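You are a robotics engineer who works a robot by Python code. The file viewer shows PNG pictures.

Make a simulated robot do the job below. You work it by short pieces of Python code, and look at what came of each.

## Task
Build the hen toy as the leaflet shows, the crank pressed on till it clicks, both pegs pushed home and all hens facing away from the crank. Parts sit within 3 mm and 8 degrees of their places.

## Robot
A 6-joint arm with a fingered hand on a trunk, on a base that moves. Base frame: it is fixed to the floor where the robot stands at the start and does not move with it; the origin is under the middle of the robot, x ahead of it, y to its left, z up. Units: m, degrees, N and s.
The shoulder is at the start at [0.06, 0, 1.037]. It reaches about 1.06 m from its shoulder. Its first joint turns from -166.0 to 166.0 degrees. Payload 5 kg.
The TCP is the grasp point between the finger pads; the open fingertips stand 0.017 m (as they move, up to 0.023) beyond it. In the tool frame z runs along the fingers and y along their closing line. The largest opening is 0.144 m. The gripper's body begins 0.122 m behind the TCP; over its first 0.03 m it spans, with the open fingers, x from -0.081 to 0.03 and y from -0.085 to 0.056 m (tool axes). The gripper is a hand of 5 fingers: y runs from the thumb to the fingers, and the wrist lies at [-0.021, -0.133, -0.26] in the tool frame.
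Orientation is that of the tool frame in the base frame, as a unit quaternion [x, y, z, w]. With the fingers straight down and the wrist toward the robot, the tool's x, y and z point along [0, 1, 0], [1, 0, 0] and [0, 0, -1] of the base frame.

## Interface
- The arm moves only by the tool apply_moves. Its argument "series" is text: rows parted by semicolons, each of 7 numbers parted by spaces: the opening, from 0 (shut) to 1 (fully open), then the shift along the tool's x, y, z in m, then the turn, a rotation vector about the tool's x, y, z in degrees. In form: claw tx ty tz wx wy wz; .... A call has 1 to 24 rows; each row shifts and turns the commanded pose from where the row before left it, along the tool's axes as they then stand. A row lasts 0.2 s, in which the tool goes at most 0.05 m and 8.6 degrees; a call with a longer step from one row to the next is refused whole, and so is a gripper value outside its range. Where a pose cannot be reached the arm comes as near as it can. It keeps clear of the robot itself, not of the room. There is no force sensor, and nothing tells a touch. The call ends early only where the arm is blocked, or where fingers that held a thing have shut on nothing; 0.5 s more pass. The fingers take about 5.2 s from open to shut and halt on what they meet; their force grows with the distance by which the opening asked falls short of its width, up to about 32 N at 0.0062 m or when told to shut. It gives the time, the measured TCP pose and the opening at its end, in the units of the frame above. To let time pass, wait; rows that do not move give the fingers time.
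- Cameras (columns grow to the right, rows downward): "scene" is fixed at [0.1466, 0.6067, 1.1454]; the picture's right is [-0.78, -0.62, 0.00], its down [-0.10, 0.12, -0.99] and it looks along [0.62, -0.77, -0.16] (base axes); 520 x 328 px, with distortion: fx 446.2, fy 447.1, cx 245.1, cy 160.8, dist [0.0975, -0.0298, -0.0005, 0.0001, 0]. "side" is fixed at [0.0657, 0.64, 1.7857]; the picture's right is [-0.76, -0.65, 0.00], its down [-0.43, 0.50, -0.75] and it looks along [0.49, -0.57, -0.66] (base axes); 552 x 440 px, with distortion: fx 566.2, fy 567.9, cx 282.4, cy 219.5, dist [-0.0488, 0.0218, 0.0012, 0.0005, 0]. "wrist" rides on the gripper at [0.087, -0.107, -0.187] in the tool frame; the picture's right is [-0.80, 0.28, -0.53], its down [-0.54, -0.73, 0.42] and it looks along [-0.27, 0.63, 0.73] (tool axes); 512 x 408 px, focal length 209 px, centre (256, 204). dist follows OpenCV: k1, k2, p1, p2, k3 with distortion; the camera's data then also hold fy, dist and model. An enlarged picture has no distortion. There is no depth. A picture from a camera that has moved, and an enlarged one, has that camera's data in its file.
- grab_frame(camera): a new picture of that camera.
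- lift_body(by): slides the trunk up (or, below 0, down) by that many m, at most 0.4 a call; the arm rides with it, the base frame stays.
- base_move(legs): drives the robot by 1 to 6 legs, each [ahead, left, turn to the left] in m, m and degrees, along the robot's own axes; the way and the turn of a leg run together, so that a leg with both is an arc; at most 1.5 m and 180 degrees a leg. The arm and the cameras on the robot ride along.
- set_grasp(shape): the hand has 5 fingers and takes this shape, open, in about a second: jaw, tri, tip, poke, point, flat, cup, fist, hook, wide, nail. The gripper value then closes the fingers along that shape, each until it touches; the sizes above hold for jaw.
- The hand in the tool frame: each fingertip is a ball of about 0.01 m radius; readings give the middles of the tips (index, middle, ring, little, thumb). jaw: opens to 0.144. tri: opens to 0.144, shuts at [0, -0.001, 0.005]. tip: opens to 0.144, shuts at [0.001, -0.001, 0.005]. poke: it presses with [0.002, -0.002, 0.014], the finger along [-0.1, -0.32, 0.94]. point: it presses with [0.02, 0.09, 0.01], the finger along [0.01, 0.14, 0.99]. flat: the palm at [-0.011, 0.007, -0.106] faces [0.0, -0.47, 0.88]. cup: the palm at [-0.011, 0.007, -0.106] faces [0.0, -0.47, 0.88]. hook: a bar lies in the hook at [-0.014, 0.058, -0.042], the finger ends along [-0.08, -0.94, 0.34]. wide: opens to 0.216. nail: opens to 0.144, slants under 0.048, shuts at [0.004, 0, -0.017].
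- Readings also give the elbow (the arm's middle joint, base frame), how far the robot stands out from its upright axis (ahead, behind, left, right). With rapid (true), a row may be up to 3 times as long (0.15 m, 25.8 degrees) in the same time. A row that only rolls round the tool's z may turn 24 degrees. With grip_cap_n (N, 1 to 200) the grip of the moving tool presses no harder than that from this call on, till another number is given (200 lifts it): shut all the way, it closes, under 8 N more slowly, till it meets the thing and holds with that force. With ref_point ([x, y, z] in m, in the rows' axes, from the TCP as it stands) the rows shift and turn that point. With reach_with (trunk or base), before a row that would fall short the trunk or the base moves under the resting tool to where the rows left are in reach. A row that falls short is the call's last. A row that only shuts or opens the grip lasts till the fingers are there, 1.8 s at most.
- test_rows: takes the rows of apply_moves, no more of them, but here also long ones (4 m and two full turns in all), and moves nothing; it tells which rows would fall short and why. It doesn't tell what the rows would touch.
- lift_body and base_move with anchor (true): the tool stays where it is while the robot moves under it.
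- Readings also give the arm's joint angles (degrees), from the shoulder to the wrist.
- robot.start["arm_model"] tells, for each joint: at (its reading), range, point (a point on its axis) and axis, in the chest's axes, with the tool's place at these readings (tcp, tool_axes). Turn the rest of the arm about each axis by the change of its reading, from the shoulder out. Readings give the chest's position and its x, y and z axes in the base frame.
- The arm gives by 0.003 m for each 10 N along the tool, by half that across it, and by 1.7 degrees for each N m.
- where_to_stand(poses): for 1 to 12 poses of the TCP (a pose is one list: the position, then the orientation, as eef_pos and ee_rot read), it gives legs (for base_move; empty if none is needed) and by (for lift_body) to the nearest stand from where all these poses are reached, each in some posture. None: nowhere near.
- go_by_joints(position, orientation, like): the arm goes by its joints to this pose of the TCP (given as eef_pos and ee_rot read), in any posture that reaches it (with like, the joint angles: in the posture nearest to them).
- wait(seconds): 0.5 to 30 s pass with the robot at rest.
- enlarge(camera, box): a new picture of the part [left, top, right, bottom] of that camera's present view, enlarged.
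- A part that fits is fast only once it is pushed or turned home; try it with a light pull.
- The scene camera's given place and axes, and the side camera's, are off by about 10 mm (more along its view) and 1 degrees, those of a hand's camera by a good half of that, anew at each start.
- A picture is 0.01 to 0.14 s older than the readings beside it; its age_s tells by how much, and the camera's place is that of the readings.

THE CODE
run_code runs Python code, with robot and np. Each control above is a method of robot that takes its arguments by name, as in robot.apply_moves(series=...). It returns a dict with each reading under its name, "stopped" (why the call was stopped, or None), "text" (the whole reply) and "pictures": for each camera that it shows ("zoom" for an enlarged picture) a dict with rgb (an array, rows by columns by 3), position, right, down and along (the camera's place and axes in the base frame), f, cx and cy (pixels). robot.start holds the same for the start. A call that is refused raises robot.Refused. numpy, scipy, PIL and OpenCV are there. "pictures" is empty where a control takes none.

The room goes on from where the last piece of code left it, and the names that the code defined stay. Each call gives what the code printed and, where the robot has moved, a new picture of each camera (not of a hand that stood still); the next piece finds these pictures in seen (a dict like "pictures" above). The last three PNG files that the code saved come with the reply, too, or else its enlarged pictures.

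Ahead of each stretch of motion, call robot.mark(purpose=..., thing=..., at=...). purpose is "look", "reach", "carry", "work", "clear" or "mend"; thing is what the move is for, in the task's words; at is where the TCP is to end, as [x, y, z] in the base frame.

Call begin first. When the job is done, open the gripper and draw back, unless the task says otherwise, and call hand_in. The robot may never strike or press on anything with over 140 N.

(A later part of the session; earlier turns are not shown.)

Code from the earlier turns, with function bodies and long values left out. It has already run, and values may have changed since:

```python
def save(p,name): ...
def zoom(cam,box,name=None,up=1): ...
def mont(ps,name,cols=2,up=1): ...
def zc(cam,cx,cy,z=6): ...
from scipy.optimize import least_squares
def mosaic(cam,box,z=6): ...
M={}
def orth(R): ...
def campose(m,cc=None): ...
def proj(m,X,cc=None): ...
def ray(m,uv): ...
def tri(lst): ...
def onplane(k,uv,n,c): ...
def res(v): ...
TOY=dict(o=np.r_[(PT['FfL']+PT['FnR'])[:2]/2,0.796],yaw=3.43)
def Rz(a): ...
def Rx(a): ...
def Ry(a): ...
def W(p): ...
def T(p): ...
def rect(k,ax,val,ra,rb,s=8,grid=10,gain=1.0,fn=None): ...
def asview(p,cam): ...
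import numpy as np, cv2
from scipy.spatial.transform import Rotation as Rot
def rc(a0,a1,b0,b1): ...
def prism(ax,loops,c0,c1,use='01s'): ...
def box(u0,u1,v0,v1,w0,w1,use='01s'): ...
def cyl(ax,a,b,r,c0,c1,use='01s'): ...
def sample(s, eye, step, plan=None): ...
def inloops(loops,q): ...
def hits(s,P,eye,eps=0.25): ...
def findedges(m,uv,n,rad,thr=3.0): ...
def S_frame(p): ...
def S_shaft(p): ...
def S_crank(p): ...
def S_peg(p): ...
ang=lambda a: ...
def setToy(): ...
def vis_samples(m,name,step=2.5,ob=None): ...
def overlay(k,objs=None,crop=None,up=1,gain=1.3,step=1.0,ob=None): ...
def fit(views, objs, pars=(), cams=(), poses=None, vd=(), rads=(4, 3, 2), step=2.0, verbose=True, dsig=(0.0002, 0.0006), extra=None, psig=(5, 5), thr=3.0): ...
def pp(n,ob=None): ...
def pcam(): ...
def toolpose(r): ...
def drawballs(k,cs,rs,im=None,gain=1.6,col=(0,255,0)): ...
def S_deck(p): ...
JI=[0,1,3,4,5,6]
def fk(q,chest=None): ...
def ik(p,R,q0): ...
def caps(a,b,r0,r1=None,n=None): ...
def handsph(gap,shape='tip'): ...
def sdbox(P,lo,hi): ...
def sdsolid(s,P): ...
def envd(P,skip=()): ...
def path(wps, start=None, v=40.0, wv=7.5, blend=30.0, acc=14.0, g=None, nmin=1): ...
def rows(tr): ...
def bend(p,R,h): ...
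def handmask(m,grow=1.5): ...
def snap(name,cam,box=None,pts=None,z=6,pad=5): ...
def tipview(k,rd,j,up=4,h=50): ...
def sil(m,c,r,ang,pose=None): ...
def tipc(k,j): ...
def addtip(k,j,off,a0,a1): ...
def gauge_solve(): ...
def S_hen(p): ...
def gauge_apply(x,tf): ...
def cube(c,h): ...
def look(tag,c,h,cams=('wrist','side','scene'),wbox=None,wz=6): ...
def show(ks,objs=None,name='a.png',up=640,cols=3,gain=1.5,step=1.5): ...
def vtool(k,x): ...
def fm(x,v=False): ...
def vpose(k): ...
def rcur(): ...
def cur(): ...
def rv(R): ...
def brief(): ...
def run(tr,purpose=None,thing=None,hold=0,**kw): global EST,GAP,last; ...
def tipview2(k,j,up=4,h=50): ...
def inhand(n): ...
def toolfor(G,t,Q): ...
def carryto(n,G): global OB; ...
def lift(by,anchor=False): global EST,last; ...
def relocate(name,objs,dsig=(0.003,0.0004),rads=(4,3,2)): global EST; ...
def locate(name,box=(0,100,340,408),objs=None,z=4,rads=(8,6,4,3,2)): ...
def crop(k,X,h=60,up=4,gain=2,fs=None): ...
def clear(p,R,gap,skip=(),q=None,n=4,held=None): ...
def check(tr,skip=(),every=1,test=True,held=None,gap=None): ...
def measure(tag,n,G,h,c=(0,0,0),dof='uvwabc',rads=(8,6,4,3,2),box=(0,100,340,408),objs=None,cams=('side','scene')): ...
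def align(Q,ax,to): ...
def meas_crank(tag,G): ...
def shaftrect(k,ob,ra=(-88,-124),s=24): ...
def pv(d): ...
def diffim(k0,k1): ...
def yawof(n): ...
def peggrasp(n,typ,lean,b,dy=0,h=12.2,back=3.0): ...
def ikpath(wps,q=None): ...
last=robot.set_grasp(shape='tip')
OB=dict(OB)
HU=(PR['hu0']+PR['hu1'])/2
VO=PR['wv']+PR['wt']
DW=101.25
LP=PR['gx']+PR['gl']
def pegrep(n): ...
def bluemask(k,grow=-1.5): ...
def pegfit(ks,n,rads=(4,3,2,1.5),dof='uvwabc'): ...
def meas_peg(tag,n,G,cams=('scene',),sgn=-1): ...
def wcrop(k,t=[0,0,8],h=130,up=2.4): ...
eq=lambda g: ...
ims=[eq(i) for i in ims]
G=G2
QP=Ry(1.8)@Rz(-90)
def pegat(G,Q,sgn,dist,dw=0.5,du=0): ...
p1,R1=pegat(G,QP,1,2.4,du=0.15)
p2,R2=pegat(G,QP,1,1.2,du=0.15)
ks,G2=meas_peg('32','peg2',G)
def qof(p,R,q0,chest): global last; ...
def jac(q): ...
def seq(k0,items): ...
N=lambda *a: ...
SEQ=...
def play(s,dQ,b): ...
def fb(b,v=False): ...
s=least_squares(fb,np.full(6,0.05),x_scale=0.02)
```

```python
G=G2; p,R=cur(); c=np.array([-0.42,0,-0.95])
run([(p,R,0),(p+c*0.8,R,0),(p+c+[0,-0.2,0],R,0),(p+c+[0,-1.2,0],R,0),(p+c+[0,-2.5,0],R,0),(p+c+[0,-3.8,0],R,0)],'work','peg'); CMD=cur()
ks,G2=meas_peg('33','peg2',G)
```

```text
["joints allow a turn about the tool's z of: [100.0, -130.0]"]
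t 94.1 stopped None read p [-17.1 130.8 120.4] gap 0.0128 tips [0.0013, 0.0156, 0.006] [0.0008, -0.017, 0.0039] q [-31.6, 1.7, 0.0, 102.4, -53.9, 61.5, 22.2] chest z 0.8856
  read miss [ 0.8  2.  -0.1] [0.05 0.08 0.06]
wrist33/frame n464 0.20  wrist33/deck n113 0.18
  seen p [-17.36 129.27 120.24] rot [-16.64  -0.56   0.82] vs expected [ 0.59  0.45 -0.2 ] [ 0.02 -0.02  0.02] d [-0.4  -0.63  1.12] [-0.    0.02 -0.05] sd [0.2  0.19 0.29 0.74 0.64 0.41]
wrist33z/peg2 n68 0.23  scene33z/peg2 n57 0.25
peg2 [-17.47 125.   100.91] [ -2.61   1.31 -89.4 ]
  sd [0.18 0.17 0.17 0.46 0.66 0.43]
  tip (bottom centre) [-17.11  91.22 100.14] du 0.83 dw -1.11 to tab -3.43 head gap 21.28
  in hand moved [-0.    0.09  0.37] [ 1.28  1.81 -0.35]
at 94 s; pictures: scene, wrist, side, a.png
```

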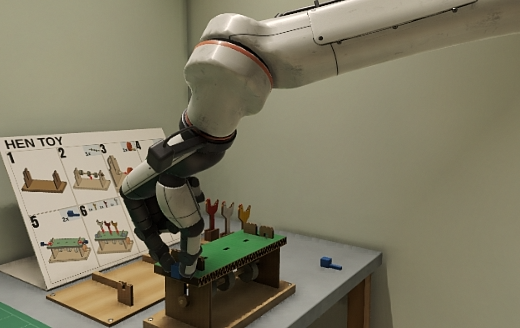

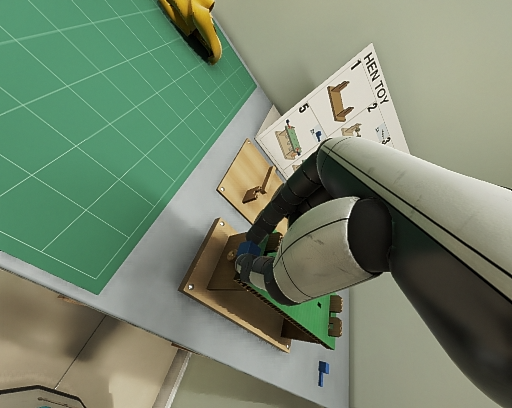

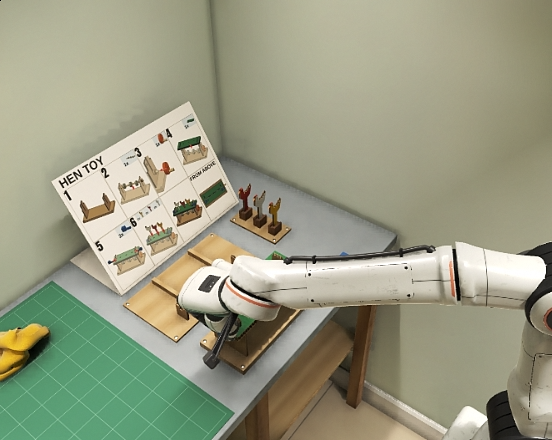

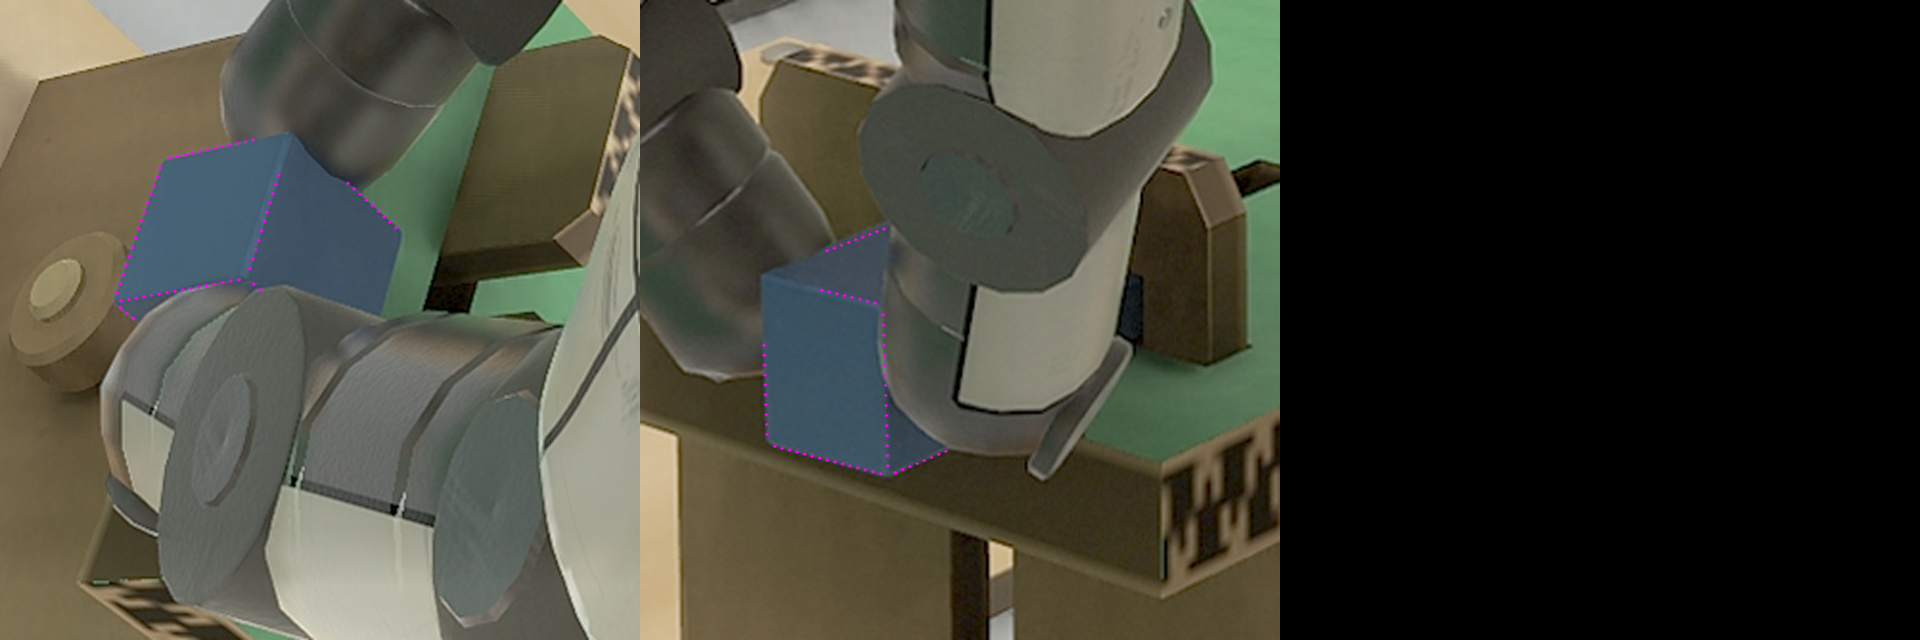

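```python
p,R=cur(); tr=path([(p+[-0.45,-4,0.45],R),(p+[-0.45,-16,0.45],R)],blend=1,v=3,acc=1.5)
run(tr,'work','peg'); CMD=cur()
ks,G2=meas_peg('34','peg2',G)
```

```text
["joints allow a turn about the tool's z of: [100.0, -130.0]"]
t 95.8 stopped None read p [-17.5 114.9 121.1] gap 0.0128 tips [0.0013, 0.0156, 0.006] [0.0008, -0.017, 0.0039] q [-29.9, 0.5, 0.0, 103.7, -52.8, 60.2, 20.9] chest z 0.8856
  read miss [0.3 1.6 0.4] [0.03 0.1  0.04]
wrist34/frame n545 0.21  wrist34/deck n124 0.24
  seen p [-17.91 113.4  120.41] rot [-16.7   -0.56   0.81] vs expected [-0.1   0.13 -0.28] [-0.06 -0.   -0.01] d [-1.47  0.19 -0.97] [-0.06  0.    0.04] sd [0.18 0.14 0.22 0.56 0.59 0.38]
wrist34z/peg2 n68 0.20  scene34z/peg2 n74 0.30
peg2 [-18.2  109.41 101.61] [ -1.59  -0.32 -88.92]
  sd [0.16 0.16 0.14 0.34 0.62 0.25]
  tip (bottom centre) [-17.56  75.62 101.79] du 0.38 dw 0.54 to tab -19.03 head gap 5.97
  in hand moved [ 0.14 -0.08 -0.23] [ 0.18  0.24 -0.52]
at 96 s; pictures: scene, wrist, side, a.png
```

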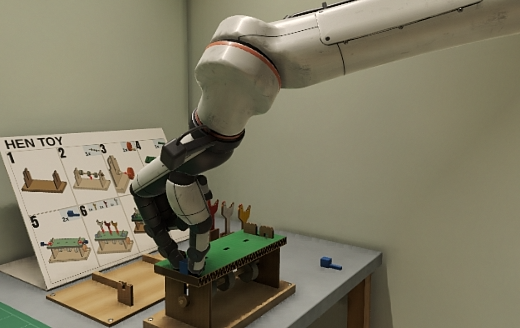

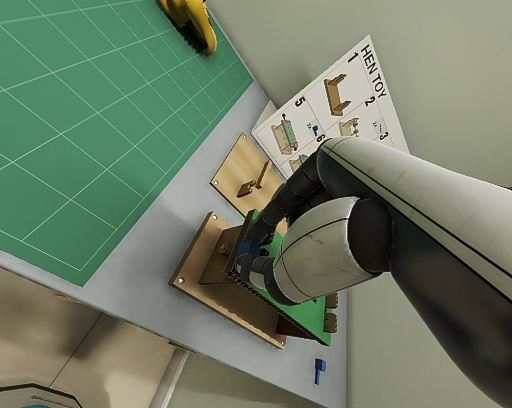

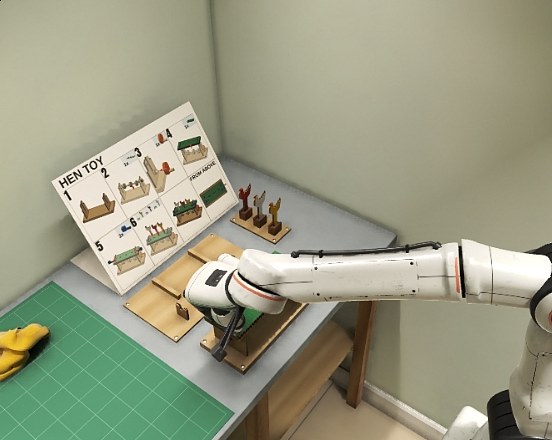

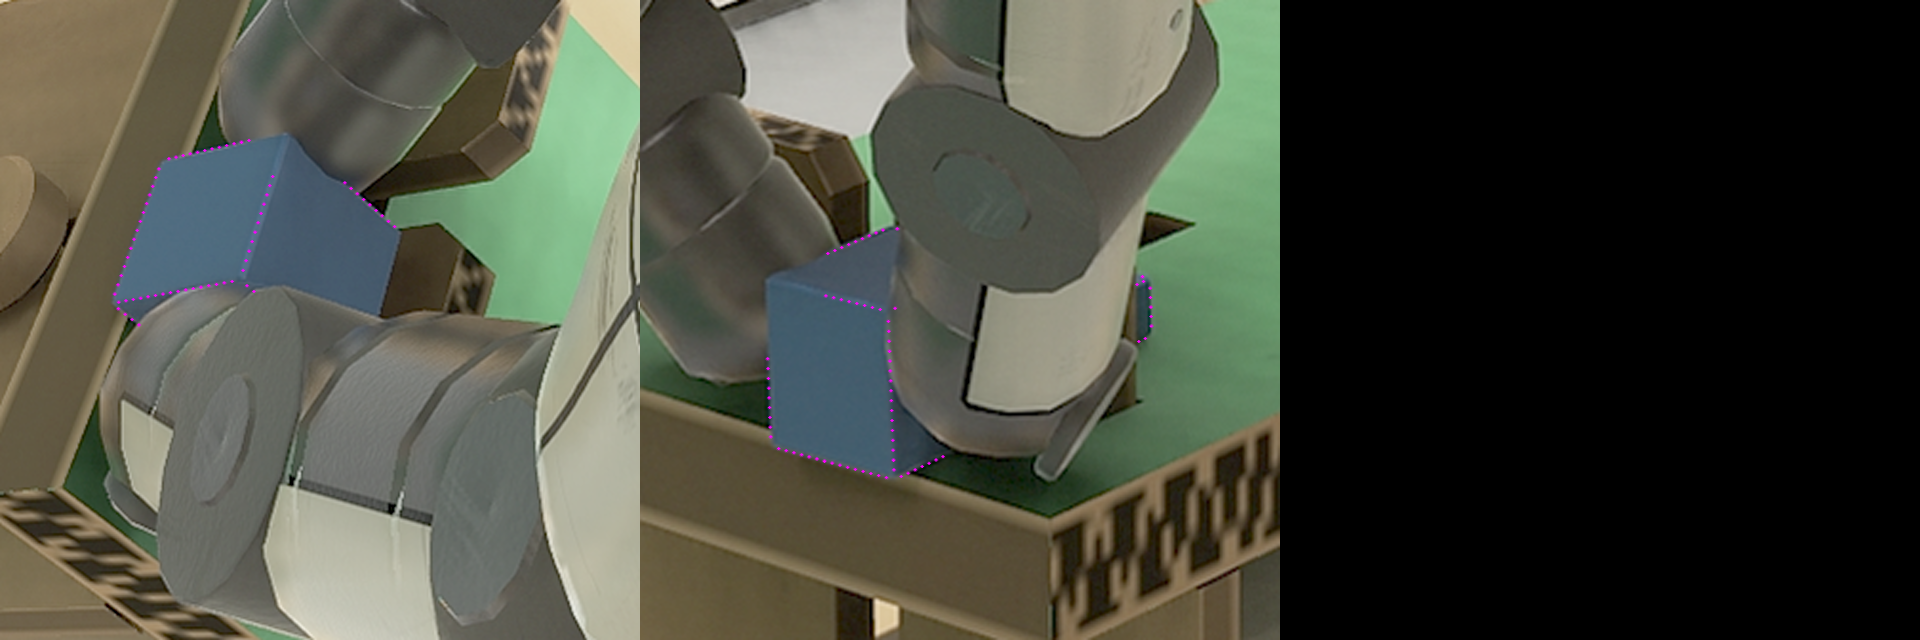

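```python
G=G2; p,R=cur(); P0=cur()
run([(p,R,0)]+[(p+[0.1,-d,-0.15],R,0) for d in (1,2.5,4,5.3,6.4,7.3,8.0)],'work','peg'); CMD=cur()
ks,G2=meas_peg('35','peg2',G)
```

```text
["joints allow a turn about the tool's z of: [100.0, -130.0]"]
t 97.7 stopped None read p [-17.3 106.9 121.1] gap 0.0139 tips [0.0013, 0.015, 0.0042] [0.0024, -0.017, 0.0044] q [-28.9, 0.0, 0.0, 104.3, -52.3, 59.4, 20.3] chest z 0.8856
  read miss [0.6 1.5 0.8] [0.09 0.1  0.05]
wrist35/frame n525 0.23  wrist35/deck n135 0.24
  seen p [-17.16 105.79 120.05] rot [-16.7   -0.61   0.81] vs expected [ 0.65  0.39 -0.21] [-0.01 -0.04  0.  ] d [ 0.33 -0.17 -0.12] [-0.04 -0.08  0.09] sd [0.17 0.13 0.21 0.53 0.58 0.37]
wrist35z/peg2 n69 0.22  scene35z/peg2 n77 0.46
peg2 [-17.92 103.98 102.01] [ -2.29   0.88 -90.26]
  sd [0.18 0.18 0.15 0.31 0.61 0.27]
  tip (bottom centre) [-18.08  70.19 101.49] du -0.14 dw 0.24 to tab -24.47 head gap 0.32
  in hand moved [ 1.88 -0.44 -1.36] [1.09 1.2  1.09]
at 98 s; pictures: scene, wrist, side, a.png
```

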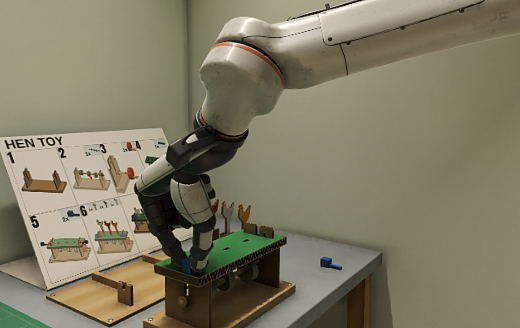

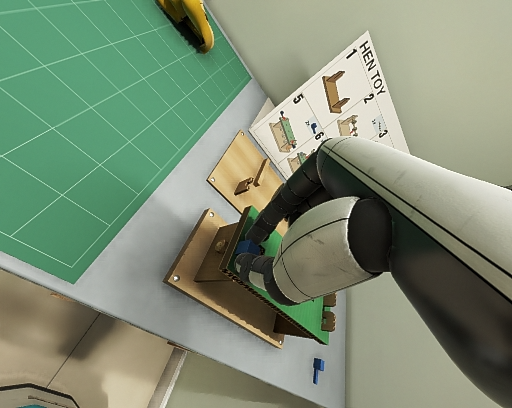

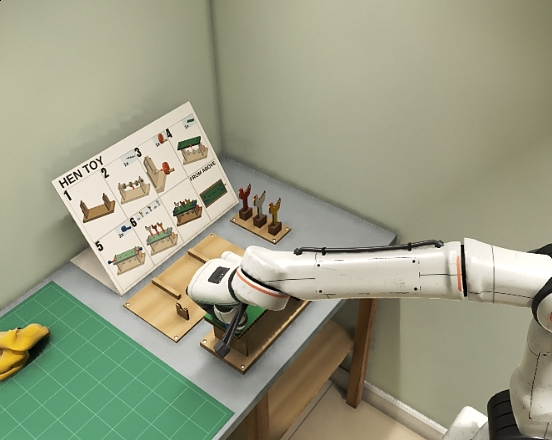

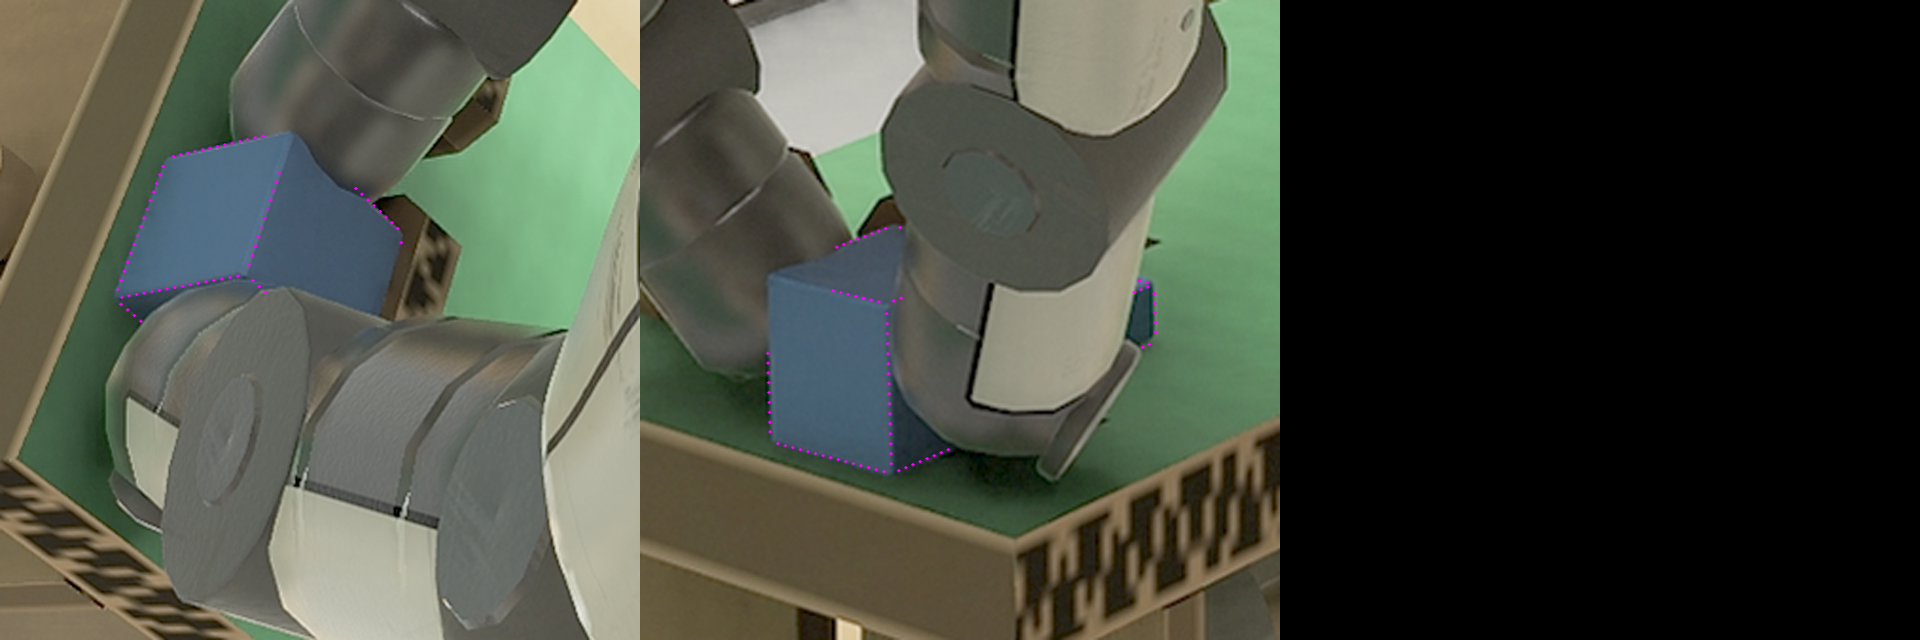

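```python
p,R=P0
run([(CMD[0],R,0)]+[(p+[0.1,-d,-0.3],R,0) for d in (9,9.8,9.8,8,6,4.8,4.0)],'work','peg'); CMD=cur()
ks,G3=meas_peg('36','peg2',G)
```

```text
["joints allow a turn about the tool's z of: [100.0, -130.0]"]
t 99.5 stopped None read p [-17.3 110.  120.5] gap 0.0123 tips [0.0014, 0.0162, 0.0063] [0.0012, -0.017, 0.0037] q [-29.3, 0.2, 0.0, 104.1, -52.6, 59.7, 20.7] chest z 0.8857
  read miss [0.5 0.6 0.4] [0.01 0.02 0.06]
wrist36/frame n537 0.22  wrist36/deck n135 0.27
  seen p [-17.67 108.56 119.85] rot [-16.74  -0.61   0.79] vs expected [ 0.14 -0.84 -0.26] [-0.04 -0.05 -0.01] d [-0.56 -0.24 -0.11] [-0.06 -0.02 -0.06] sd [0.17 0.13 0.21 0.54 0.57 0.37]
wrist36z/peg2 n68 0.22  scene36z/peg2 n75 0.38
peg2 [-18.3  105.98 101.83] [ -2.2    0.64 -88.44]
  sd [0.17 0.17 0.16 0.34 0.58 0.26]
  tip (bottom centre) [-17.39  72.19 101.46] du 0.55 dw 0.21 to tab -22.46 head gap 2.37
  in hand moved [ 1.13 -0.33 -1.16] [ 0.5   1.   -0.65]
at 99 s; pictures: scene, wrist, side, a.png
```

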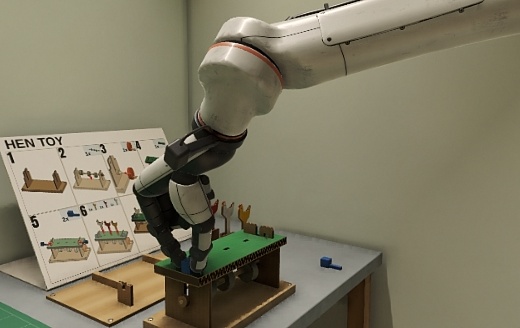

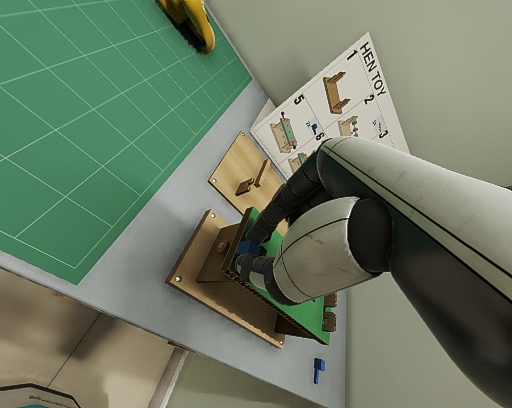

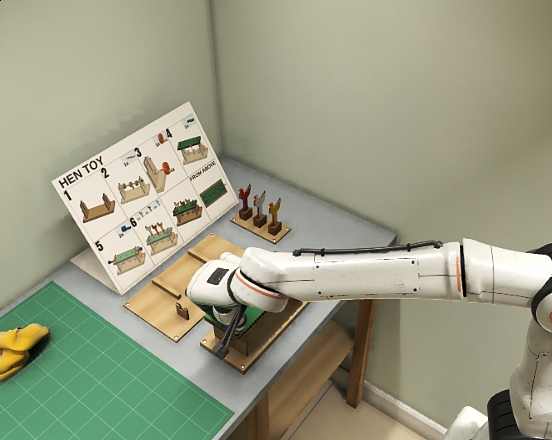

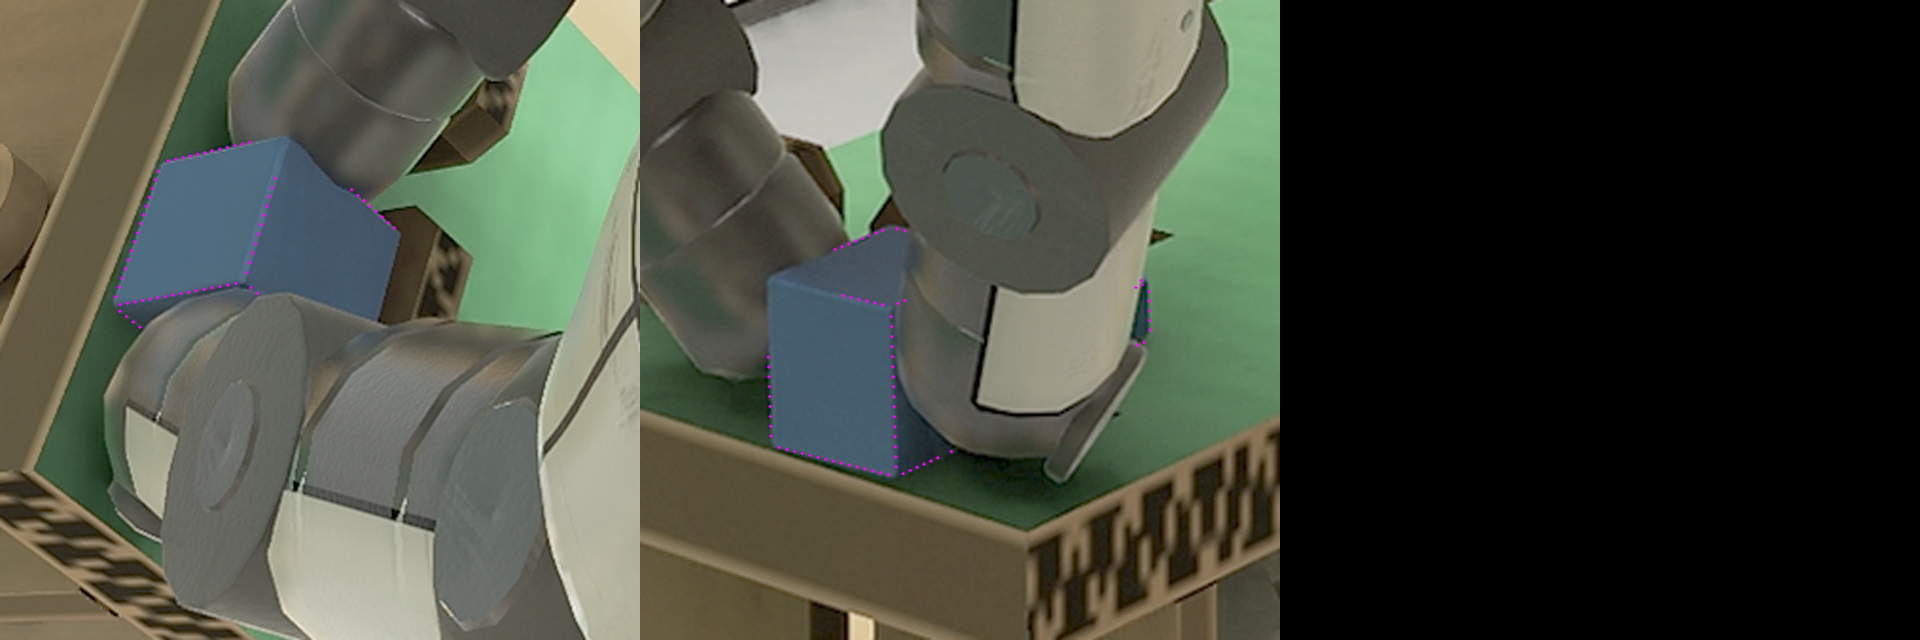

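```python
p,R=cur(); p2=p+[0.2,3.0,-0.7]
run([(p,R,0),(p,R,21),(p+[0.1,1.5,-0.3],R,21),(p2,R,21),(p2,R,0)],'mend','peg',grip_cap_n=26); CMD=cur()
G=inhand('peg2'); ks,G=meas_peg('37','peg2',G); p,R=cur()
for j in (0,4): print((p+R@np.array(last['fingertips'][j])*1e3-OB['peg2'][0])@OB['peg2'][1])
```

```text
["joints allow a turn about the tool's z of: [100.0, -130.0]"]
t 102.3 stopped None read p [-17.  112.4 119.2] gap 0.0112 tips [0.002, 0.0123, 0.0052] [-0.0001, -0.0181, 0.0044] q [-29.7, 0.5, 0.0, 103.9, -52.8, 59.9, 21.1] chest z 0.8857
  read miss [0.4 0.8 0. ] [0.05 0.07 0.07]
wrist37/frame n539 0.19  wrist37/deck n96 0.39
  seen p [-17.47 111.79 119.36] rot [-16.7   -0.62   0.79] vs expected [-0.    0.23  0.22] [ 0.04 -0.01  0.  ] d [-0.67 -1.59 -1.21] [-0.05  0.02  0.05] sd [0.18 0.14 0.2  0.53 0.58 0.37]
wrist37z/peg2 n46 0.22  scene37z/peg2 n59 0.32
peg2 [-19.14 106.1  101.31] [ -1.56   0.63 -85.38]
  sd [0.19 0.2  0.2  0.45 0.96 0.33]
  tip (bottom centre) [-16.41  72.42 100.93] du 1.52 dw -0.32 to tab -22.23 head gap 2.54
  in hand moved [ 0.12 -0.84  0.73] [-1.49  0.01 -2.75]
[-5.2847 14.1205 12.9456]
[ -5.5071 -16.3614  13.2184]
at 102 s; pictures: scene, wrist, side, a.png
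```

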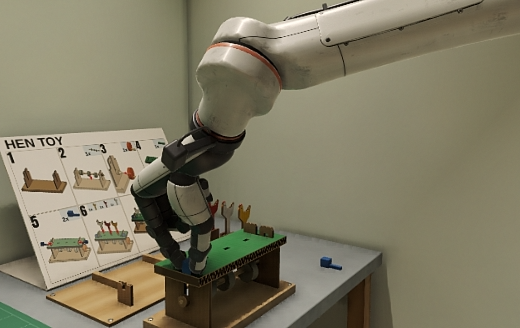

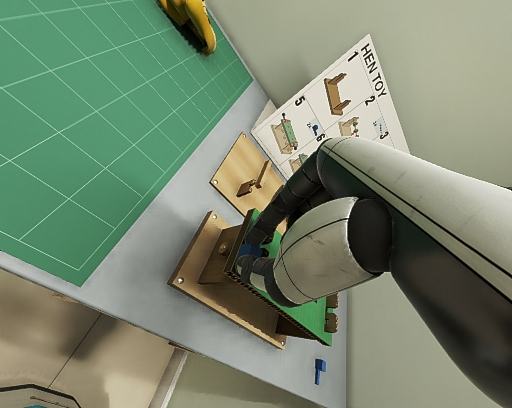

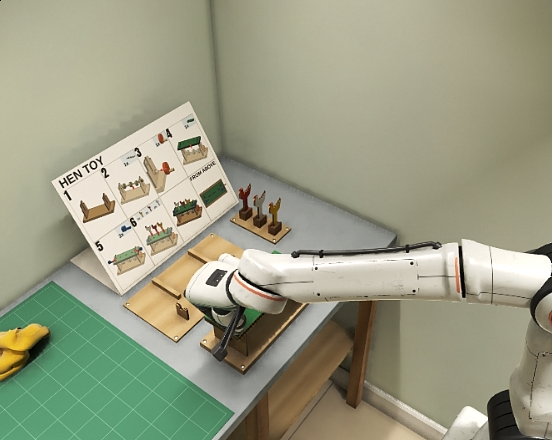

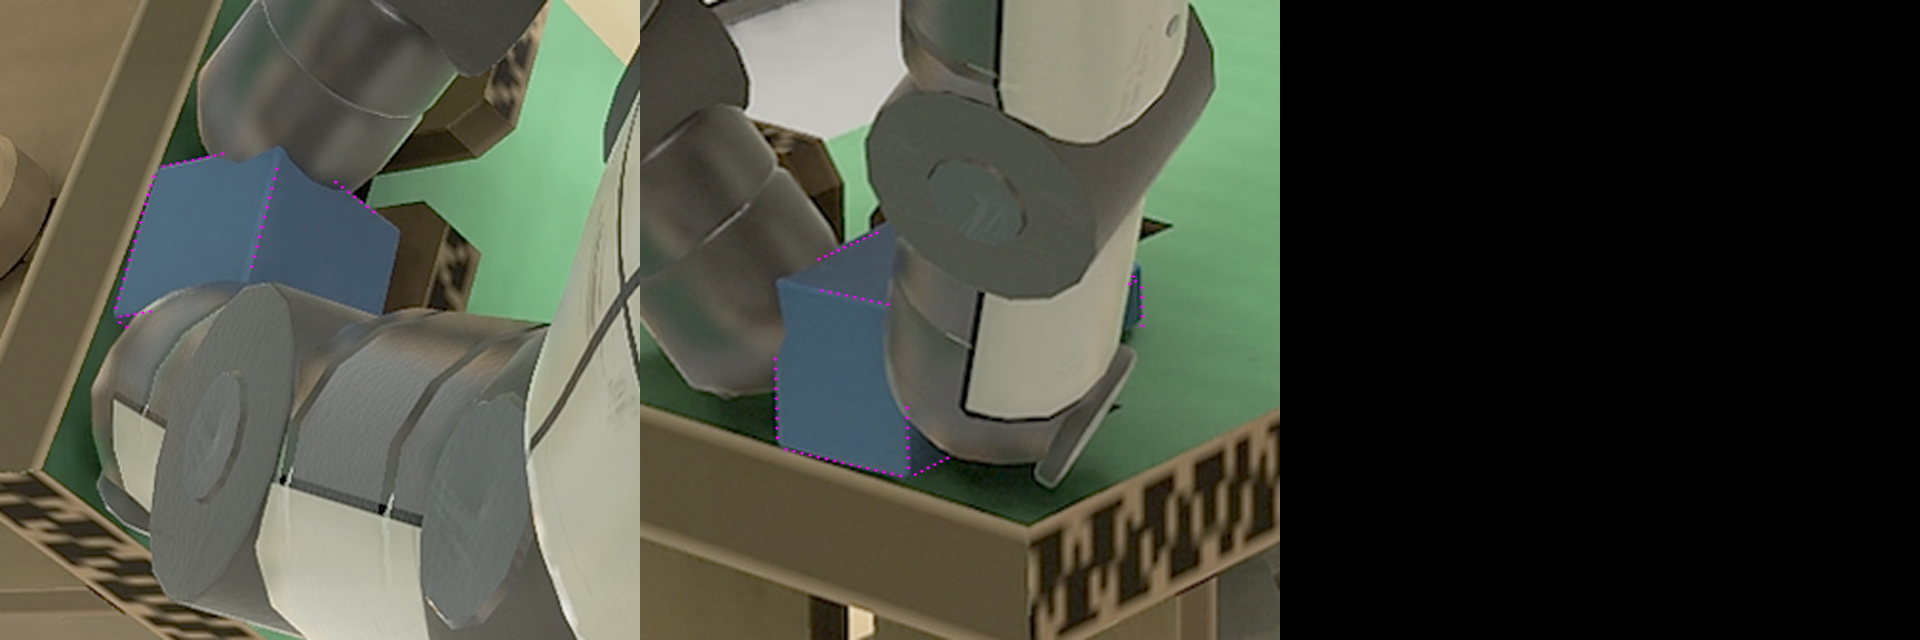

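```python
t,Q=OB['peg2']; p,R=toolfor(G,[HU-0.1,t[1]-0.8,t[2]+0.2],Rz(-3.2)@Q); P0=(p,R); p_,R_=cur()
tr=path([(p,R)],v=2,wv=2,acc=2)+[(p+[0,-d,0],R,0) for d in (1.2,2.6,4,5.3,6.3,6.8)]
run(tr,'work','peg'); CMD=cur()
ks,G2=meas_peg('38','peg2',G); p,R=cur()
for j in (0,4): print((p+R@np.array(last['fingertips'][j])*1e3-OB['peg2'][0])@OB['peg2'][1])
```

```text
["joints allow a turn about the tool's z of: [100.0, -130.0]"]
t 104.6 stopped None read p [-15.9 105.6 121.5] gap 0.0113 tips [0.0103, 0.0122, 0.0053] [0.0023, -0.0185, 0.0041] q [-29.4, 1.1, 0.0, 102.9, -54.1, 62.3, 23.2] chest z 0.8858
  read miss [0.1 1.5 1.9] [ 0.6   0.1  -0.25]
wrist38/frame n496 0.18  wrist38/deck n122 0.22
  seen p [-16.08 107.86 119.93] rot [-16.21  -0.07  -2.63] vs expected [-0.03  3.77  0.36] [ 0.5   0.04 -0.25] d [-0.17  1.1  -0.84] [-0.09  0.06  0.14] sd [0.17 0.13 0.2  0.53 0.56 0.37]
wrist38z/peg2 n25 0.21  scene38z/peg2 n71 0.27
peg2 [-18.46 103.74 102.29] [ -1.63   0.16 -89.93]
  sd [0.28 0.29 0.18 0.26 0.96 0.32]
  tip (bottom centre) [-18.43  69.94 102.2 ] du -0.49 dw 0.95 to tab -24.71 head gap 0.2
  in hand moved [ 1.09 -0.42 -0.8 ] [ 0.3  -0.99  1.05]
[-11.9839  14.7368  10.1685]
[ -6.0738 -16.3675  12.4451]
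at 105 s; pictures: scene, wrist, side, a.png
```

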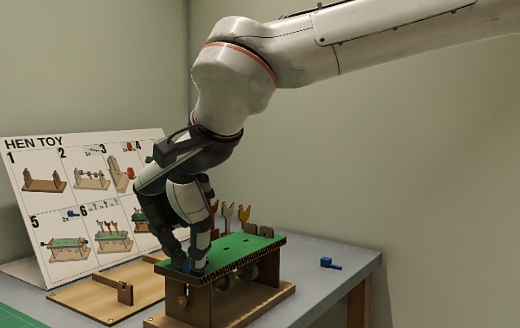

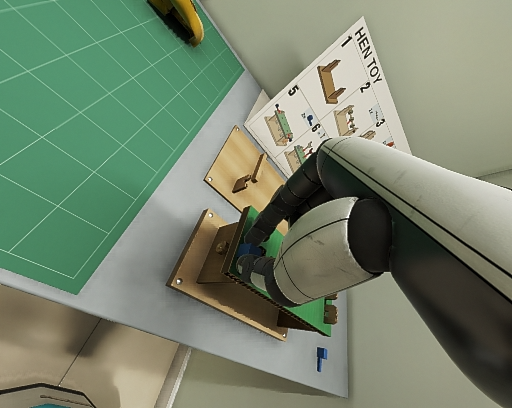

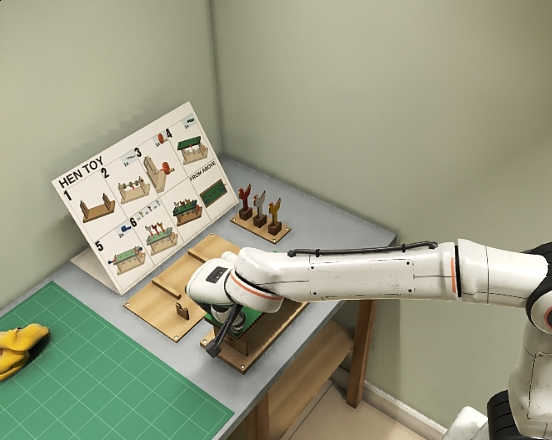

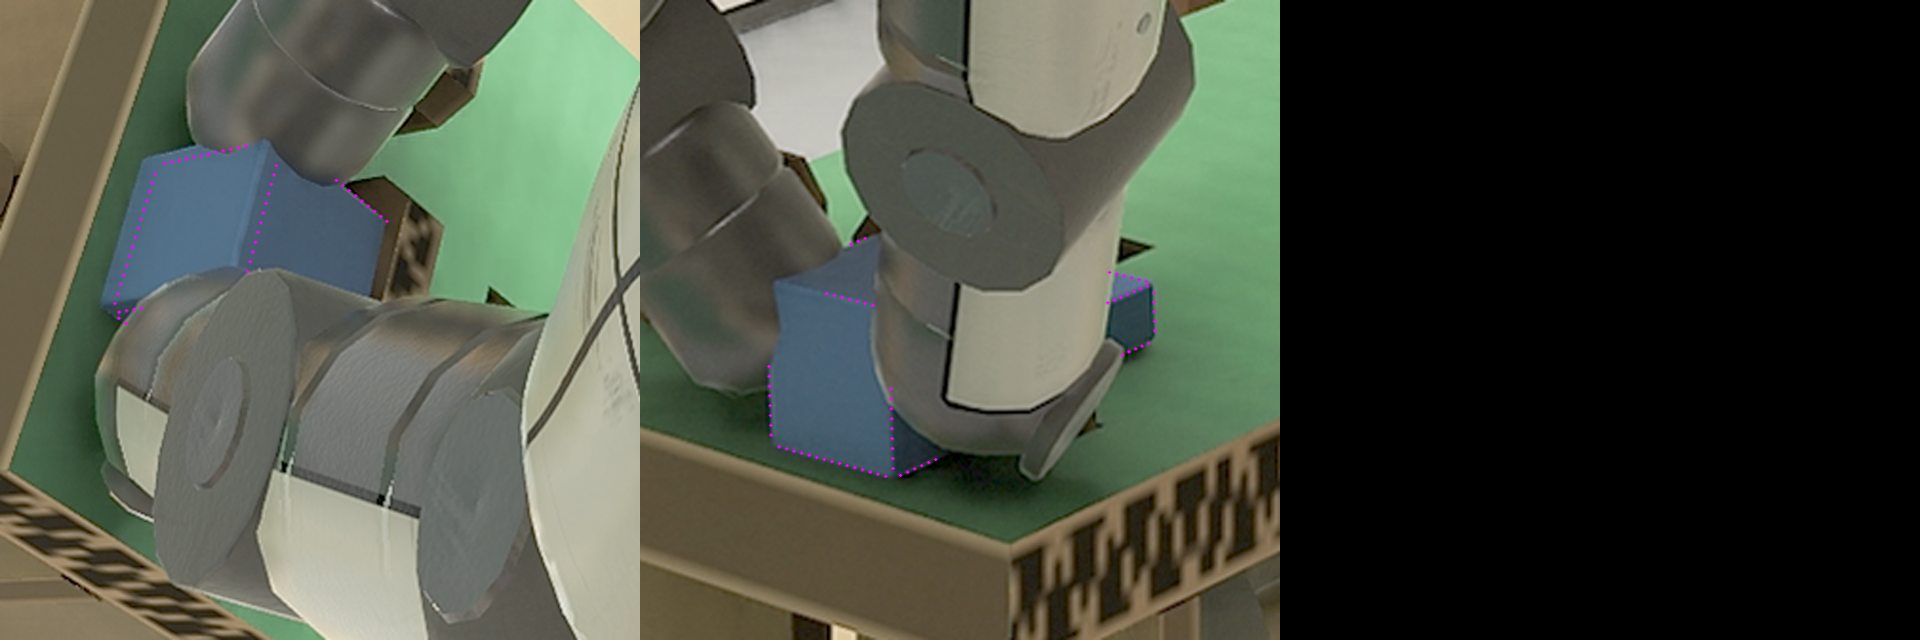

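```python
for d0 in ([0,0,0],[-1,-2,0],[0,-3.5,0]):
    M['wrist38']['d']=np.r_[np.array(d0)*1e-3,0,0,0]; EST=CMD; relocate('wrist38',['frame','deck','shaft','peg1'],rads=(8,5,3,2))
M['wrist38z']['d']=M['wrist38']['d']; OB['peg2']=(OB['peg2'][0]+[-0.5,1.0,0],OB['peg2'][1]); G2=pegfit(ks,'peg2',rads=(8,5,3,2,1.5))
mont([overlay('wrist38',['frame','deck','shaft'],crop='auto',up=900,gain=1.6),wcrop('wrist37z'),wcrop('wrist38z')],'b.png',cols=3)
```

```text
wrist38/frame n517 0.19  wrist38/deck n124 0.21  wrist38/shaft n38 0.34  wrist38/peg1 n113 0.23
  seen p [-16.12 107.85 119.9 ] rot [-16.22  -0.08  -2.62] vs expected [-0.06  3.77  0.32] [ 0.49  0.03 -0.24] d [-0.26  1.11 -0.93] [-0.11  0.05  0.15] sd [0.15 0.09 0.18 0.36 0.51 0.28]
wrist38/frame n516 0.19  wrist38/deck n124 0.21  wrist38/shaft n38 0.34  wrist38/peg1 n113 0.23
  seen p [-16.12 107.86 119.9 ] rot [-16.22  -0.08  -2.62] vs expected [-0.06  3.77  0.32] [ 0.49  0.03 -0.24] d [-0.26  1.11 -0.93] [-0.11  0.05  0.15] sd [0.15 0.09 0.18 0.36 0.51 0.28]
wrist38/frame n516 0.19  wrist38/deck n124 0.21  wrist38/shaft n38 0.34  wrist38/peg1 n113 0.23
  seen p [-16.12 107.85 119.9 ] rot [-16.22  -0.08  -2.62] vs expected [-0.06  3.77  0.32] [ 0.49  0.03 -0.24] d [-0.26  1.11 -0.93] [-0.11  0.05  0.15] sd [0.15 0.09 0.18 0.36 0.51 0.28]
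wrist38z/peg2 n34 0.18  scene38z/peg2 n70 0.24
peg2 [-21.39 106.87 103.92] [ -2.15   0.53 -89.53]
  sd [0.2  0.18 0.15 0.23 0.8  0.34]
  tip (bottom centre) [-21.11  73.08 103.61] du -3.18 dw 2.36 to tab -21.57 head gap 3.28
at 105 s; pictures: a.png
```

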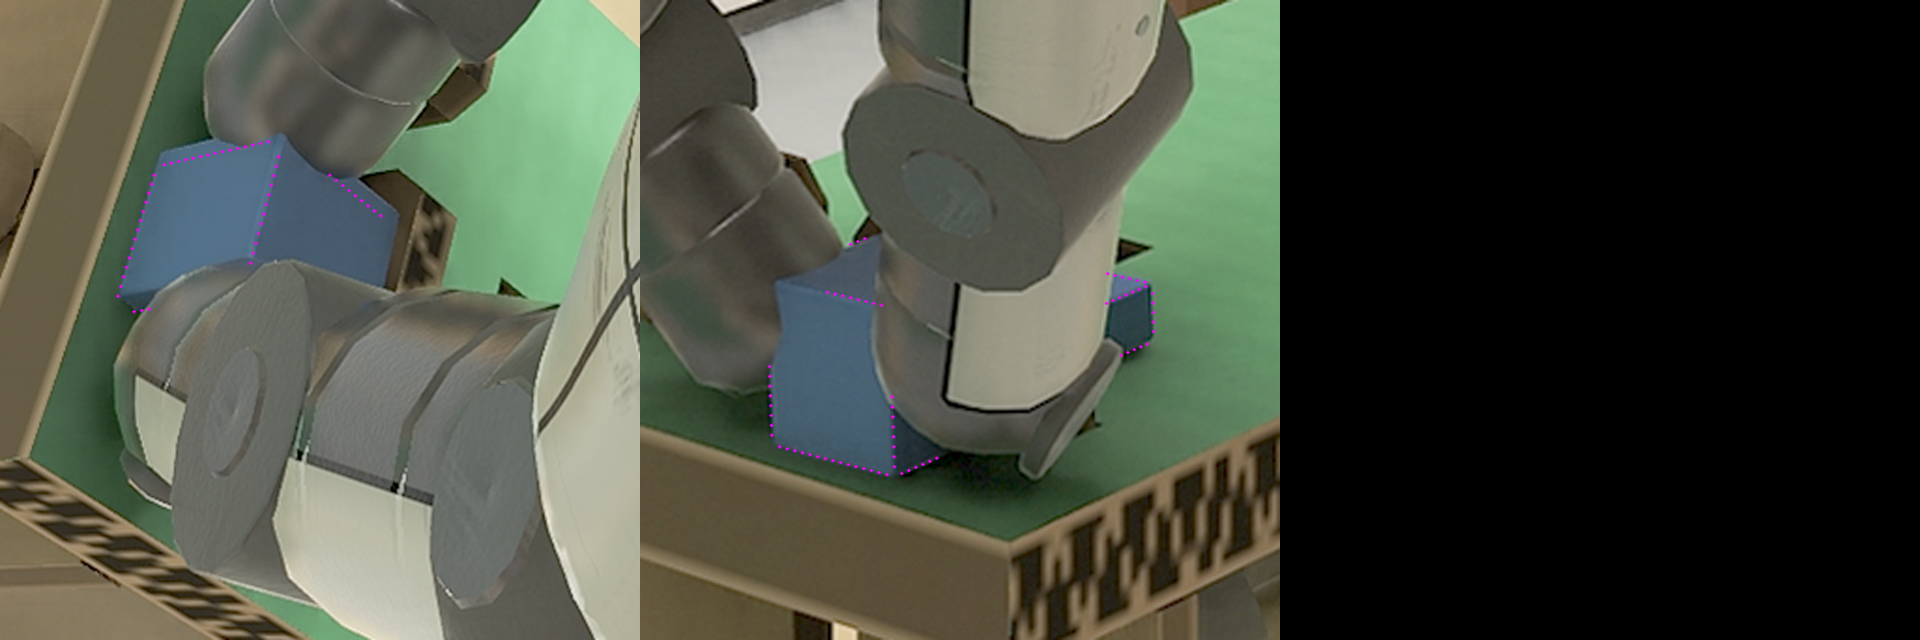

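```python
EST=CMD; OB=dict(OB); OB['peg2']=(np.array([-18.2,103.9,102.0]),Rz(-90))
locate('wrist39',objs=['frame','deck','shaft','peg1'])
ks=look('39z',OB['peg2'][0]+[0,-10,8],[30,30,16],('wrist','scene')); M[ks[0]]['d']=M['wrist39']['d']; G2=pegfit(ks,'peg2',rads=(8,5,3,2,1.5))
print(M['wrist39']['position']-M['wrist38']['position'],M['wrist38z']['position']-M['wrist38']['position'])
mont([overlay('wrist39',['frame','deck','shaft'],crop='auto',up=624,gain=1.6),wcrop('wrist37z'),wcrop('wrist39z')],'c.png',cols=3)
```

```text
wrist39/frame n485 0.19  wrist39/deck n119 0.22  wrist39/shaft n38 0.32  wrist39/peg1 n113 0.22
  seen p [-16.08 107.9  119.97] rot [-16.22  -0.06  -2.61] vs expected [-0.02  3.82  0.39] [ 0.49  0.04 -0.24] d [-0.   -0.47 -0.93] [-0.01 -0.14 -0.08] sd [0.15 0.1  0.18 0.36 0.51 0.28]
wrist39z/peg2 n53 0.28  scene39z/peg2 n75 0.27
peg2 [-18.48 103.76 102.27] [ -2.37   0.23 -89.99]
  sd [0.17 0.18 0.14 0.26 0.8  0.29]
  tip (bottom centre) [-18.47  69.97 102.14] du -0.54 dw 0.89 to tab -24.69 head gap 0.21
[-0.0002  0.0016  0.0001] [-0.0002  0.0016  0.0001]
at 105 s; pictures: a.png, c.png
```

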